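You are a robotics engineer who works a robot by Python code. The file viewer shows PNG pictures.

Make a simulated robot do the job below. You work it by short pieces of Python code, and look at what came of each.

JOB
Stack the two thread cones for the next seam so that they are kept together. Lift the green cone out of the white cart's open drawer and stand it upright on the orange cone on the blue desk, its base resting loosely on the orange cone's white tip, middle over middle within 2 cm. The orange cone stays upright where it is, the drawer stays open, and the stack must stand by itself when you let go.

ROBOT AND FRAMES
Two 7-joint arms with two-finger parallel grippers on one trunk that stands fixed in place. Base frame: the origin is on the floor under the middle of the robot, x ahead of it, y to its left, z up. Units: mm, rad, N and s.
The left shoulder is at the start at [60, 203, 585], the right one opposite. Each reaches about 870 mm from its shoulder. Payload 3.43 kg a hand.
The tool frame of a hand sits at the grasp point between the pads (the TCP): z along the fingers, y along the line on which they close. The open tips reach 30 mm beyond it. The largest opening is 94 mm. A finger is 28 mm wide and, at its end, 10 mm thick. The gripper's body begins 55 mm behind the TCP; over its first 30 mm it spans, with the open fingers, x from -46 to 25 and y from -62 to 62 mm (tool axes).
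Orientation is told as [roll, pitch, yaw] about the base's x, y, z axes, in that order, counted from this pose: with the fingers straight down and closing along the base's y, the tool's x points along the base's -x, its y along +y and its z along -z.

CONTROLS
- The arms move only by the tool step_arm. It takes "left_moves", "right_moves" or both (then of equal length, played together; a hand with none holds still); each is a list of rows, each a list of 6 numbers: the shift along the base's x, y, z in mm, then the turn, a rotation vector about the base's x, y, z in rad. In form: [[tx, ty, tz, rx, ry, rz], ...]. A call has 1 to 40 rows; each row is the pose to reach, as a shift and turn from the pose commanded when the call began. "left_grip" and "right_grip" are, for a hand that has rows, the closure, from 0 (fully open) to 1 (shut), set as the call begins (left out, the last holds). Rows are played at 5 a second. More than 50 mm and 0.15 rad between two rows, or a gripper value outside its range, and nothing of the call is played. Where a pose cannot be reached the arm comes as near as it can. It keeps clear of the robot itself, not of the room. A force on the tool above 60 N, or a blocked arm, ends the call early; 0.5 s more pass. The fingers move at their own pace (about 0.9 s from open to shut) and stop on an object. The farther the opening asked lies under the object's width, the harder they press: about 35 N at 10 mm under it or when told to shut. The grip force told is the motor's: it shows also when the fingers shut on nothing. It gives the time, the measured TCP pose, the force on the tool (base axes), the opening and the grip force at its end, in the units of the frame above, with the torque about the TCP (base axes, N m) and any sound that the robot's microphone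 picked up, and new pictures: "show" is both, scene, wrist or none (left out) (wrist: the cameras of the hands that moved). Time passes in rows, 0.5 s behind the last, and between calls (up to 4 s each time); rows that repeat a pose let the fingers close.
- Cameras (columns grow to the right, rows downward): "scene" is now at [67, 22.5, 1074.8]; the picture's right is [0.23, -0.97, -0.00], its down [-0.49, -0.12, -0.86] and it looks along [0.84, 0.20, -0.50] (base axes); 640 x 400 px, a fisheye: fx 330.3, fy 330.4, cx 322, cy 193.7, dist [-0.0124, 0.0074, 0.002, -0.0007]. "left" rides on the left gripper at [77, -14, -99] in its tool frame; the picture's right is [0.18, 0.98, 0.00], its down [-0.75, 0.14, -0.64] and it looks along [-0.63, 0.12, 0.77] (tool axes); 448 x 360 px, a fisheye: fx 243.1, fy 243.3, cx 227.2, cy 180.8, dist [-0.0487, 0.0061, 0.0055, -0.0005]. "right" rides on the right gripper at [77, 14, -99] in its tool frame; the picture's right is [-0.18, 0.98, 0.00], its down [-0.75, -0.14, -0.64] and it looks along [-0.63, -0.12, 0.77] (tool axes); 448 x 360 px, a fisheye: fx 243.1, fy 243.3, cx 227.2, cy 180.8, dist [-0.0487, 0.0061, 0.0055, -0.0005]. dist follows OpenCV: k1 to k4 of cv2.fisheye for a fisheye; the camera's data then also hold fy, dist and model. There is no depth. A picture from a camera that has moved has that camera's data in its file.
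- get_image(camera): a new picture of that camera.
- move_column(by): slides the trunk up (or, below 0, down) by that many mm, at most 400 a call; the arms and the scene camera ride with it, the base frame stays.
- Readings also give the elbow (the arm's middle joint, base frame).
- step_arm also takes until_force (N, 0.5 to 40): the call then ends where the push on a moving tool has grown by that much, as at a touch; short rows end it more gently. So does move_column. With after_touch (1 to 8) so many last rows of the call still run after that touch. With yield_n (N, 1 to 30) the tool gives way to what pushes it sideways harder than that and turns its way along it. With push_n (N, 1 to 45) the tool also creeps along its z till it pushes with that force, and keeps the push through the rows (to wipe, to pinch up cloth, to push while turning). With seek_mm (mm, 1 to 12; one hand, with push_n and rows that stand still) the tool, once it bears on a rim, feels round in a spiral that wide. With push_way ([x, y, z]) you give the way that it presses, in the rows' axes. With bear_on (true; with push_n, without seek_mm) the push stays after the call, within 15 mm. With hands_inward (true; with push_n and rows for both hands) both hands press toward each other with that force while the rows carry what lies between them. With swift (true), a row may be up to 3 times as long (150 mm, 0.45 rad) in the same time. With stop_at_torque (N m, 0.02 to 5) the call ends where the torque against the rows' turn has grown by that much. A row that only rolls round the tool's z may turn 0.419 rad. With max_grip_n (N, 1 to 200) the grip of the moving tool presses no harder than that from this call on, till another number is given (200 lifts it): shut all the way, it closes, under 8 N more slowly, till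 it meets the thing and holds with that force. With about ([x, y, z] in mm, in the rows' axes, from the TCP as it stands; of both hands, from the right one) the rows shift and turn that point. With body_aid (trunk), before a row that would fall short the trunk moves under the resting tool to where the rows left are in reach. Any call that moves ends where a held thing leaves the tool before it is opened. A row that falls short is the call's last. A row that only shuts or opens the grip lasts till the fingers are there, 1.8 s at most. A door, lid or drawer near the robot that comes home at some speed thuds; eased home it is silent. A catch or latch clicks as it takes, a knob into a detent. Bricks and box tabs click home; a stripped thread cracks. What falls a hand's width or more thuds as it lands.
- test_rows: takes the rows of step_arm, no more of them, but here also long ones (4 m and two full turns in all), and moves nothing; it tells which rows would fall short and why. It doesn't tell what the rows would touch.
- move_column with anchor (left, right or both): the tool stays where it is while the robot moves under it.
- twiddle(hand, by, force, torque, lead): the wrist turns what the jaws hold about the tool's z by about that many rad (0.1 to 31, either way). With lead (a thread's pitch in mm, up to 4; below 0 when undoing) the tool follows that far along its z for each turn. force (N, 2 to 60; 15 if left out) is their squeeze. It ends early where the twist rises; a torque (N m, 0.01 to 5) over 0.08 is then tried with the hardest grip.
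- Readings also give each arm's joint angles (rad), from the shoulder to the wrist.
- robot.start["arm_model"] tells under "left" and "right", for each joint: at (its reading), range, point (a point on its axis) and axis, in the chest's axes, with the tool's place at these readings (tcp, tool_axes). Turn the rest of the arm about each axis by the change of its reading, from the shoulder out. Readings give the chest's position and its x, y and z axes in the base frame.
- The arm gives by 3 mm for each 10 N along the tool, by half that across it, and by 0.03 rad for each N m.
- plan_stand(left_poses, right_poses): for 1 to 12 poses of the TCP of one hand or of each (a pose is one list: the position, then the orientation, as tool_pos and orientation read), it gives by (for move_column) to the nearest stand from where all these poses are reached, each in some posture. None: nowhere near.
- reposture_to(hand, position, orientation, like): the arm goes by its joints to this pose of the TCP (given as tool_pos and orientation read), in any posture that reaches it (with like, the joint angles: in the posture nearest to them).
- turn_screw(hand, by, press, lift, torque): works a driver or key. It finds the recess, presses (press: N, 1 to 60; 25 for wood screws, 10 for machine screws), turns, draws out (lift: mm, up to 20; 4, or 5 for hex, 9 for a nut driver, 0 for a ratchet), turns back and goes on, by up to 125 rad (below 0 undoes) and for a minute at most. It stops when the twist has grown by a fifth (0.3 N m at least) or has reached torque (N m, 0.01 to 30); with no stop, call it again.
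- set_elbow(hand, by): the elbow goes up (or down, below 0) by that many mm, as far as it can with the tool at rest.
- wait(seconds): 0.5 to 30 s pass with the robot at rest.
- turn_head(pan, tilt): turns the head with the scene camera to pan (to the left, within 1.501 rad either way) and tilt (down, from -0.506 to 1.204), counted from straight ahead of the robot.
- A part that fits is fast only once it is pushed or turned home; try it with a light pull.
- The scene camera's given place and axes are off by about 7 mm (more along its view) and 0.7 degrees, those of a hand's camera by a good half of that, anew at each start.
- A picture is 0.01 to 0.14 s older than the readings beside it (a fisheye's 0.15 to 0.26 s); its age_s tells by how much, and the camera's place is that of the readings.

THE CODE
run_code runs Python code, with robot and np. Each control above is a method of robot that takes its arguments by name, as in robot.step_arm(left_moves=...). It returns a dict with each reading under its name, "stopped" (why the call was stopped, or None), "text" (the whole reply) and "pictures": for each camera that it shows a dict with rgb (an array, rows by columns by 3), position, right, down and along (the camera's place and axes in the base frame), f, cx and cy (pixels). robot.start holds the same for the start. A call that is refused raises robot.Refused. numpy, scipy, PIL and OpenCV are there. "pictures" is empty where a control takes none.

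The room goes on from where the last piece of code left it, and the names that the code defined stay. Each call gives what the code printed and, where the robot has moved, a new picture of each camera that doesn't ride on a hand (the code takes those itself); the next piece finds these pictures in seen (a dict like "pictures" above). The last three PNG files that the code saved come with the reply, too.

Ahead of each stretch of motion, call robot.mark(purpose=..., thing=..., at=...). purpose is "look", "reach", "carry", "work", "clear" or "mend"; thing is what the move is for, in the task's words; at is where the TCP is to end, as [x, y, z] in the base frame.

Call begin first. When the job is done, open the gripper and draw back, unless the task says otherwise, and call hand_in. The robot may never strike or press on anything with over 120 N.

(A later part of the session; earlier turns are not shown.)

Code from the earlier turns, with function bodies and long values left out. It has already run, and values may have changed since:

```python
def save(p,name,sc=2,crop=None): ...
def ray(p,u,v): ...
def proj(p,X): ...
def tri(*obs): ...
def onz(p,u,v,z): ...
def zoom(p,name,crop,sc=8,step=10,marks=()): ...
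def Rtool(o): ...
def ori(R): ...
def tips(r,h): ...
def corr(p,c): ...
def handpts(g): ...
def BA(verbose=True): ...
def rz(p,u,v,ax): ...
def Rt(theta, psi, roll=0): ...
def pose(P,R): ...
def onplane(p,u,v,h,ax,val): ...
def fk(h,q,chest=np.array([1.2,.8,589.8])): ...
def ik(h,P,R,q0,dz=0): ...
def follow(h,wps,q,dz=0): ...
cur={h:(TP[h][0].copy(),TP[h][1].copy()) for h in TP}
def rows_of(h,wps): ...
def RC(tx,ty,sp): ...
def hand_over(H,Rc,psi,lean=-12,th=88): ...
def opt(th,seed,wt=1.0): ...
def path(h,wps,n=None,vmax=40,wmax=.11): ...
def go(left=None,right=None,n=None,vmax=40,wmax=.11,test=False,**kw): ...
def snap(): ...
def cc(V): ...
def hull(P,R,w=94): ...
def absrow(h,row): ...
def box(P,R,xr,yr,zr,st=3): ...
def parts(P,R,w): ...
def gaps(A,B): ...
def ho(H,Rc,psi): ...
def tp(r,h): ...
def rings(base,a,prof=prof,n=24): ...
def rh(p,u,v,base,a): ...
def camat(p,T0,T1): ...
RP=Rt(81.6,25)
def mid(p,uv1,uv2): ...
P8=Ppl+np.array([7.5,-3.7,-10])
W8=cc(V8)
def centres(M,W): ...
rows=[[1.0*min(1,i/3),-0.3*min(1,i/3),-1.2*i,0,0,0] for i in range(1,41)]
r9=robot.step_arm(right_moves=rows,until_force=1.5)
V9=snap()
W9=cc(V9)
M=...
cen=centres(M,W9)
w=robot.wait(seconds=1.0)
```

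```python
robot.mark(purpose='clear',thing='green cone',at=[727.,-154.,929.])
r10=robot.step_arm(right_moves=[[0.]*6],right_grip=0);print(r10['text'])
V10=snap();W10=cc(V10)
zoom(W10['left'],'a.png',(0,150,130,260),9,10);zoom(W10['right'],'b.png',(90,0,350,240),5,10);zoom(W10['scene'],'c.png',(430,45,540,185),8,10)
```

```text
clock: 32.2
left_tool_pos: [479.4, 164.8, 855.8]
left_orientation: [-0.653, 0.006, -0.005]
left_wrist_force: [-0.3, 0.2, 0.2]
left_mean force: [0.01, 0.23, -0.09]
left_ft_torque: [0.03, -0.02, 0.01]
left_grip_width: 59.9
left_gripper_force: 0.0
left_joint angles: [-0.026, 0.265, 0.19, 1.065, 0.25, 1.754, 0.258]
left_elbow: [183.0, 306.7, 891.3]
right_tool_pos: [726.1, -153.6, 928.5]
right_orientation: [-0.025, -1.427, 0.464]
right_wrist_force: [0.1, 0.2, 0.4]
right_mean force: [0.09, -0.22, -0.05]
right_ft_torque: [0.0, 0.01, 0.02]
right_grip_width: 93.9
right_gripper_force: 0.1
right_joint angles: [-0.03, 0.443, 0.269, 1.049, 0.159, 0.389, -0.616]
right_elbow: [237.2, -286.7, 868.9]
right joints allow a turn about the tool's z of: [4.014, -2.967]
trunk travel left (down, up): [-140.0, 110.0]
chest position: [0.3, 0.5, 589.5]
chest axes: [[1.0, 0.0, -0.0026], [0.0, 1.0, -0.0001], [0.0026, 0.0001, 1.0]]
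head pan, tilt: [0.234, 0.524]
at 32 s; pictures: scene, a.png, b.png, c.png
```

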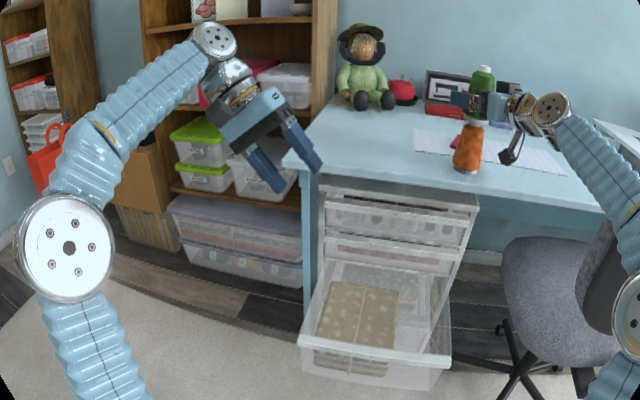

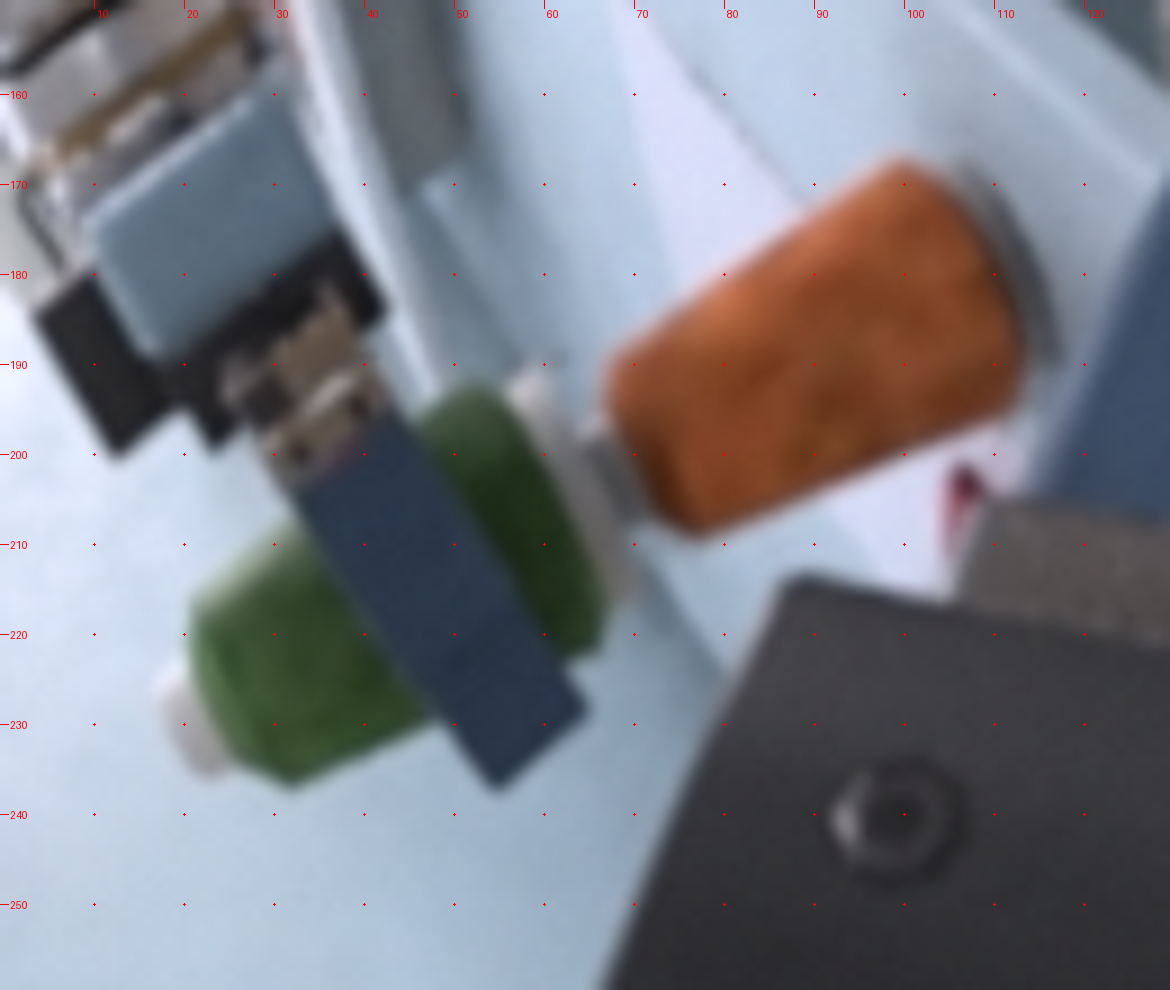

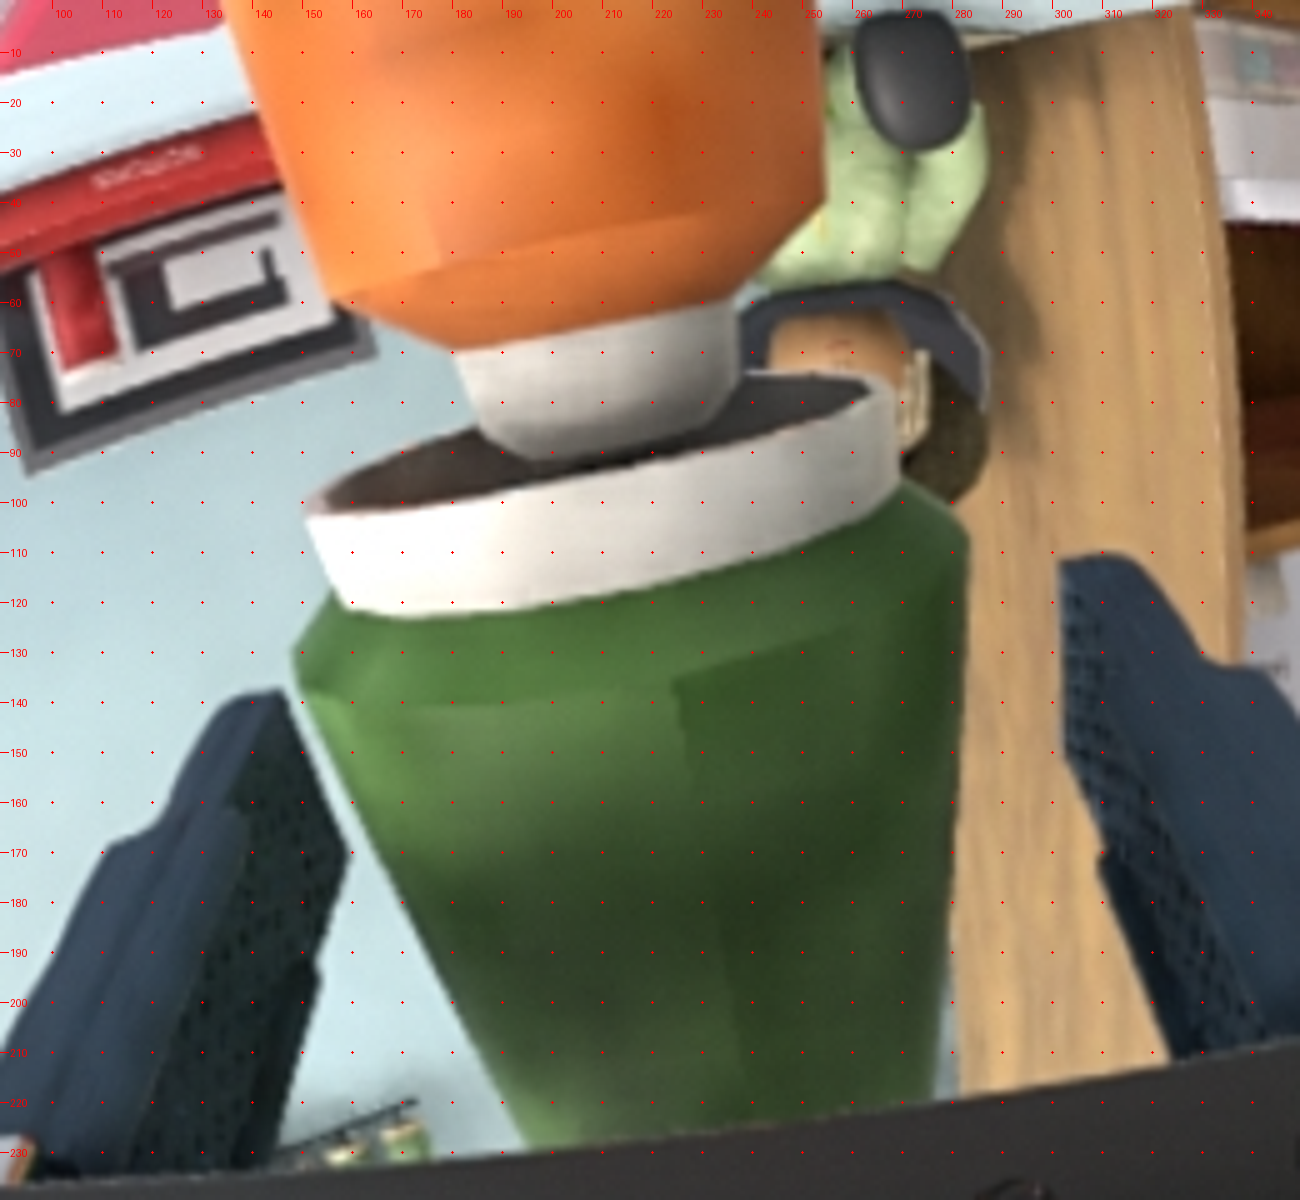

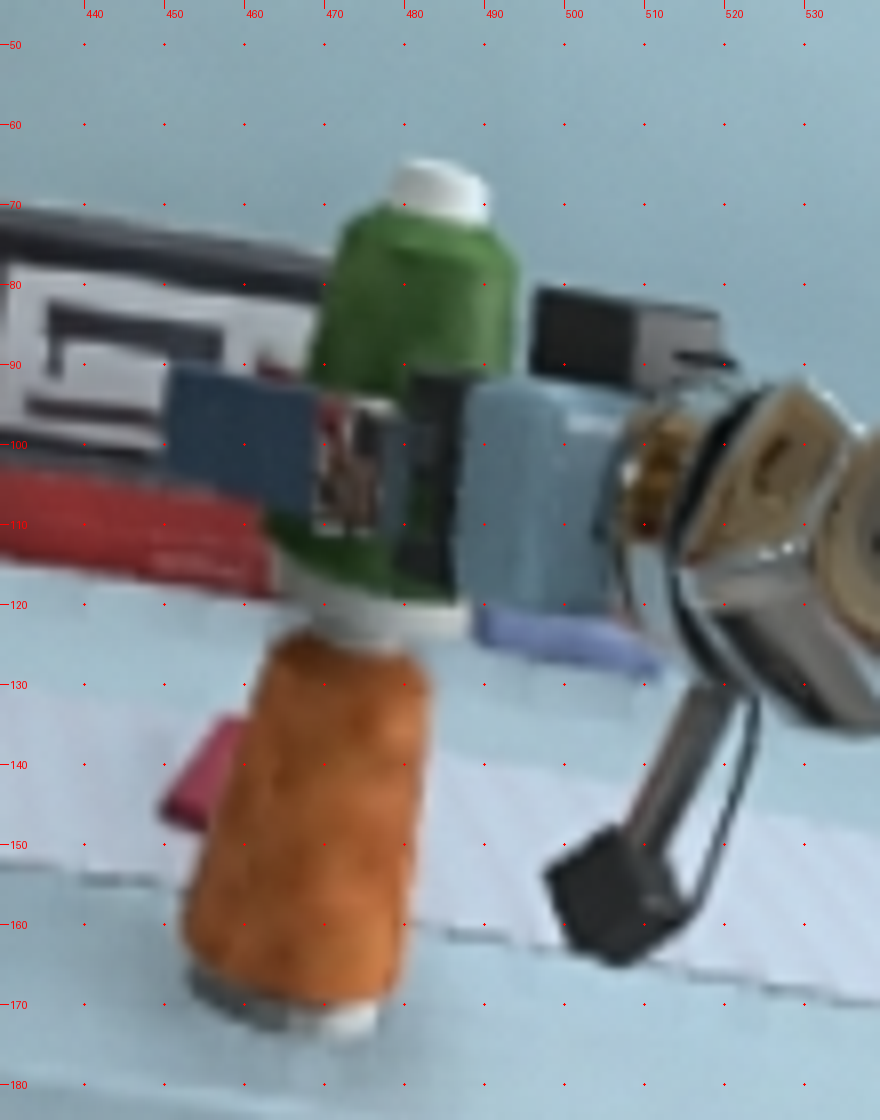

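```python
P0,_=tp(r10,'right');cur['right']=(P0,RP)
wr=[(P0-RP[:,2]*35,RP),(P0-RP[:,2]*70,RP),([595,-188,962],Rt(72,22))]
robot.mark(purpose='clear',thing='green cone',at=[595,-188,962])
r11=go(right=wr,n=11)
V11=snap();W11=cc(V11)
zoom(W11['left'],'a.png',(0,150,130,260),9,10);zoom(W11['right'],'b.png',(0,0,448,360),2,40);zoom(W11['scene'],'c.png',(280,10,640,400),3,40)
```

```text
clock: 34.8
left_tool_pos: [479.4, 164.7, 855.9]
left_orientation: [-0.652, 0.006, -0.006]
left_wrist_force: [-0.1, 0.5, -0.2]
left_ft_torque: [-0.02, 0.02, -0.01]
left_grip_width: 59.9
left_gripper_force: 0.0
left_joint angles: [-0.026, 0.267, 0.19, 1.063, 0.25, 1.754, 0.258]
left_elbow: [183.9, 303.3, 892.5]
right_tool_pos: [592.9, -186.3, 962.2]
right_orientation: [-0.003, -1.261, 0.387]
right_wrist_force: [-0.1, 0.1, 0.1]
right_ft_torque: [-0.02, 0.01, -0.01]
right_grip_width: 93.9
right_gripper_force: 0.0
right_joint angles: [-0.023, 0.063, 0.264, 1.344, -0.059, 0.588, -0.311]
right_elbow: [116.1, -312.0, 912.2]
right joints allow a turn about the tool's z of: [3.316, -2.793]
trunk travel left (down, up): [-140.0, 110.0]
chest position: [-0.0, 0.4, 589.5]
chest axes: [[1.0, 0.0, -0.0021], [0.0, 1.0, 0.0], [0.0021, 0.0, 1.0]]
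head pan, tilt: [0.234, 0.524]
at 35 s; pictures: scene, a.png, b.png, c.png
```

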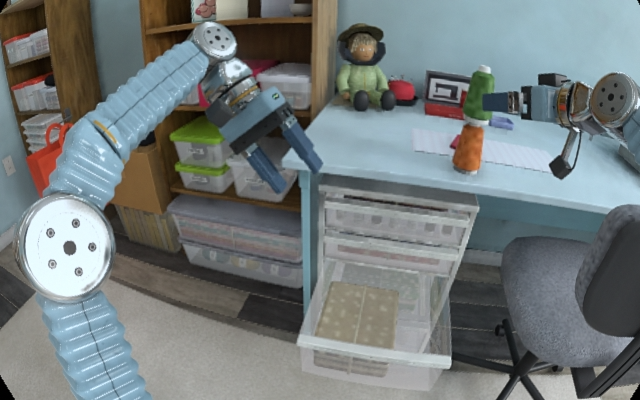

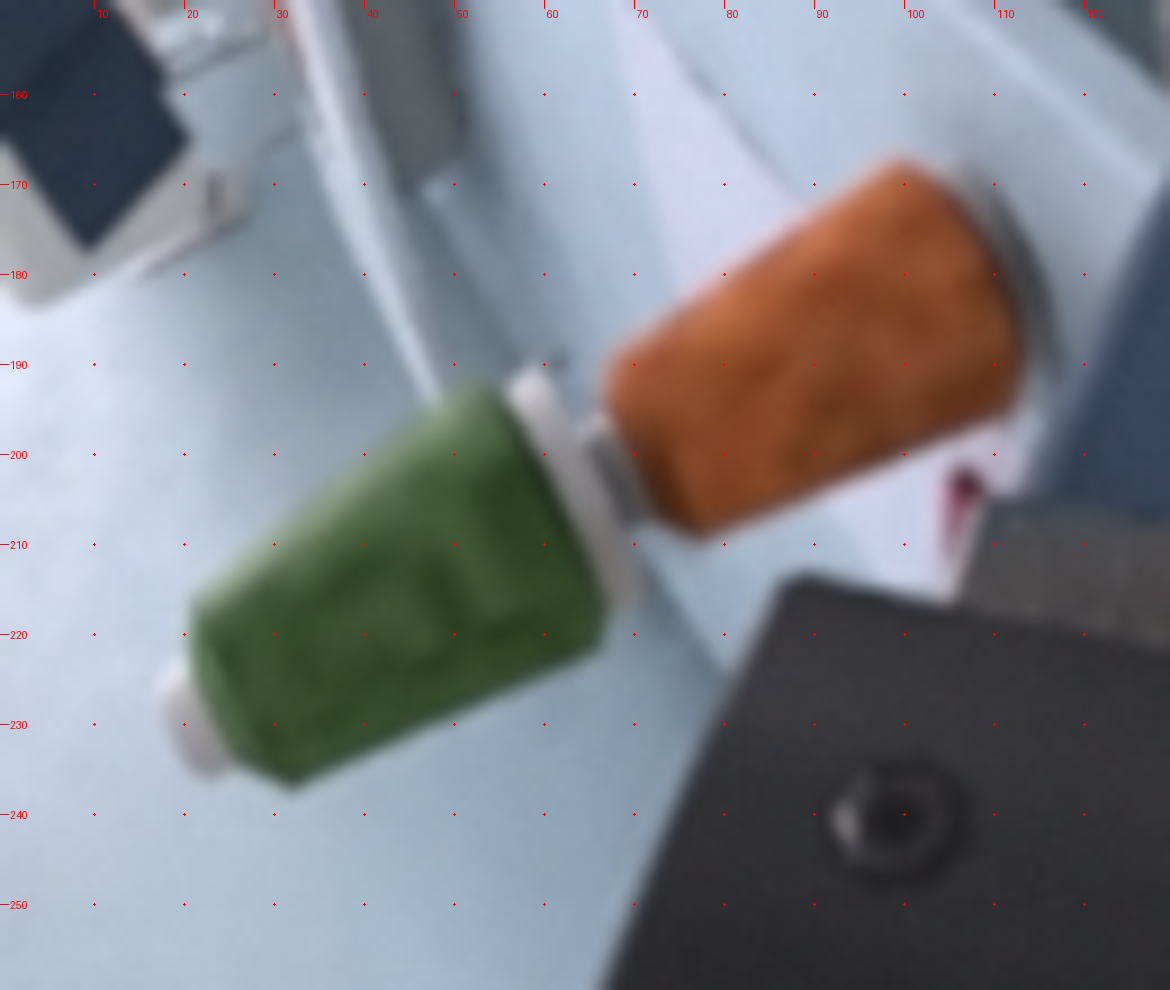

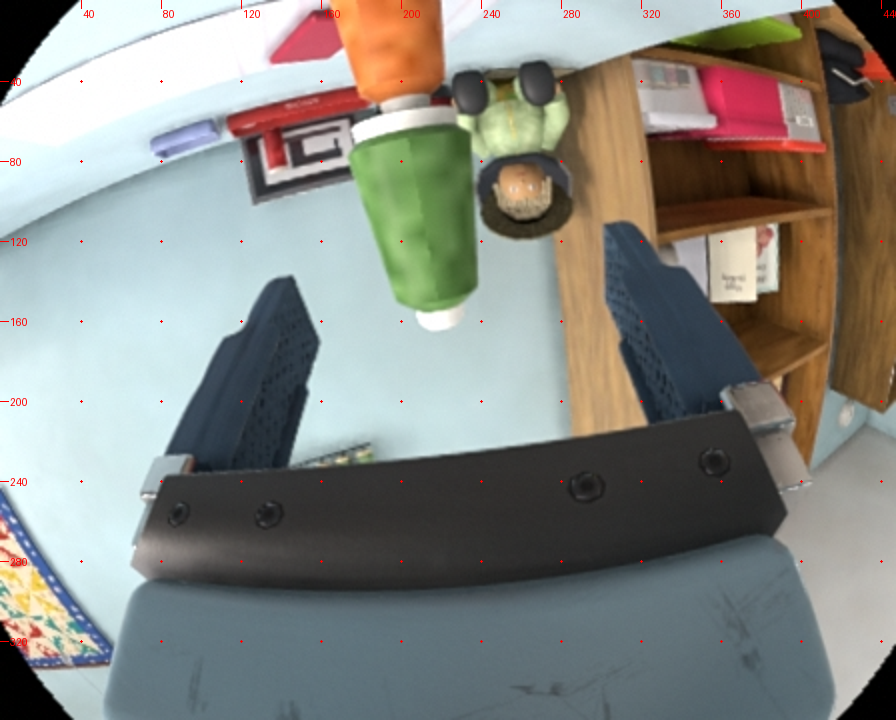

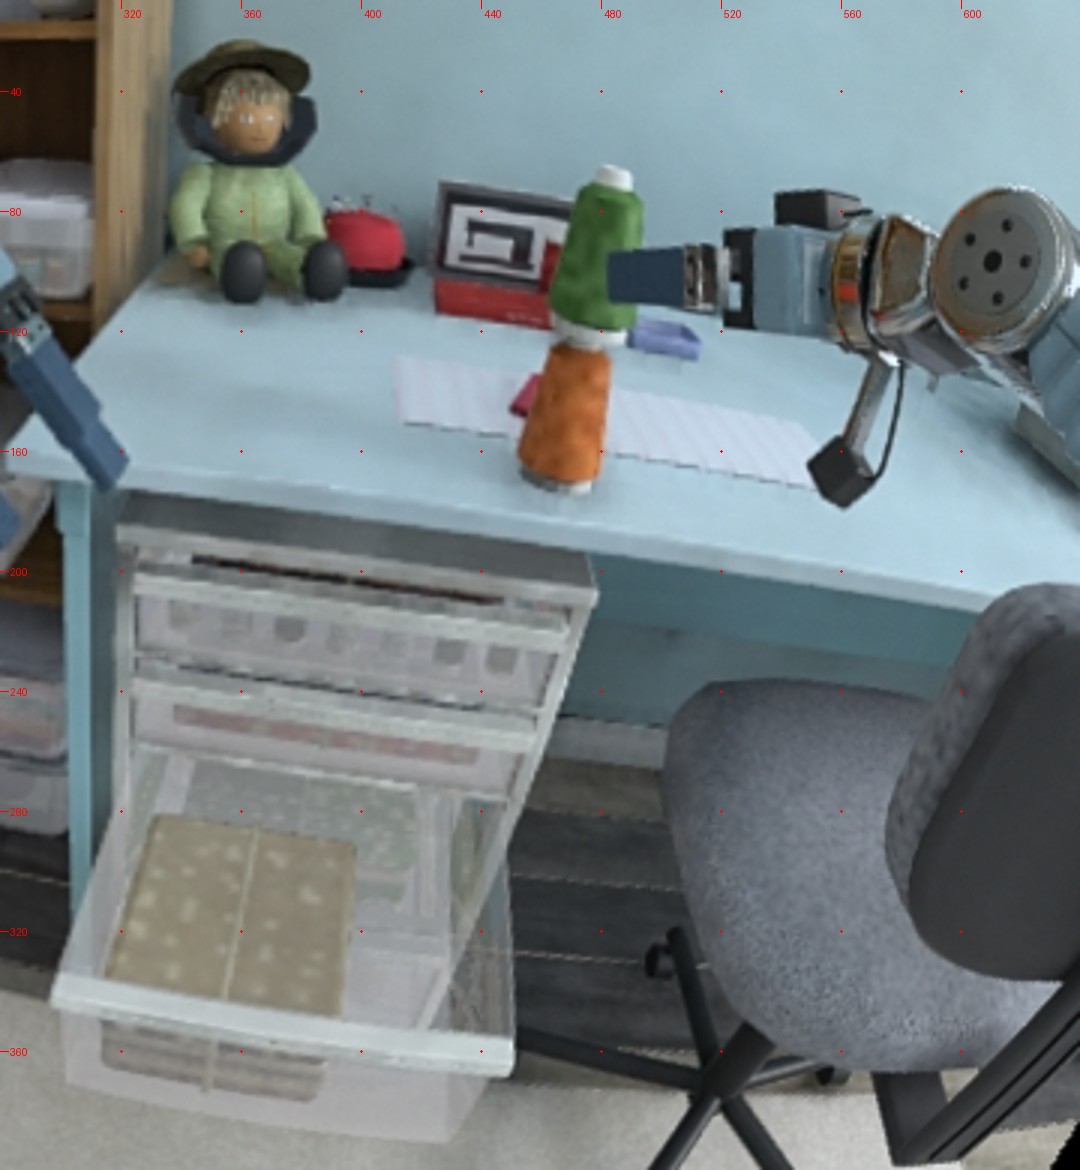

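Request:
hand_in()

```text
Handed in.
```

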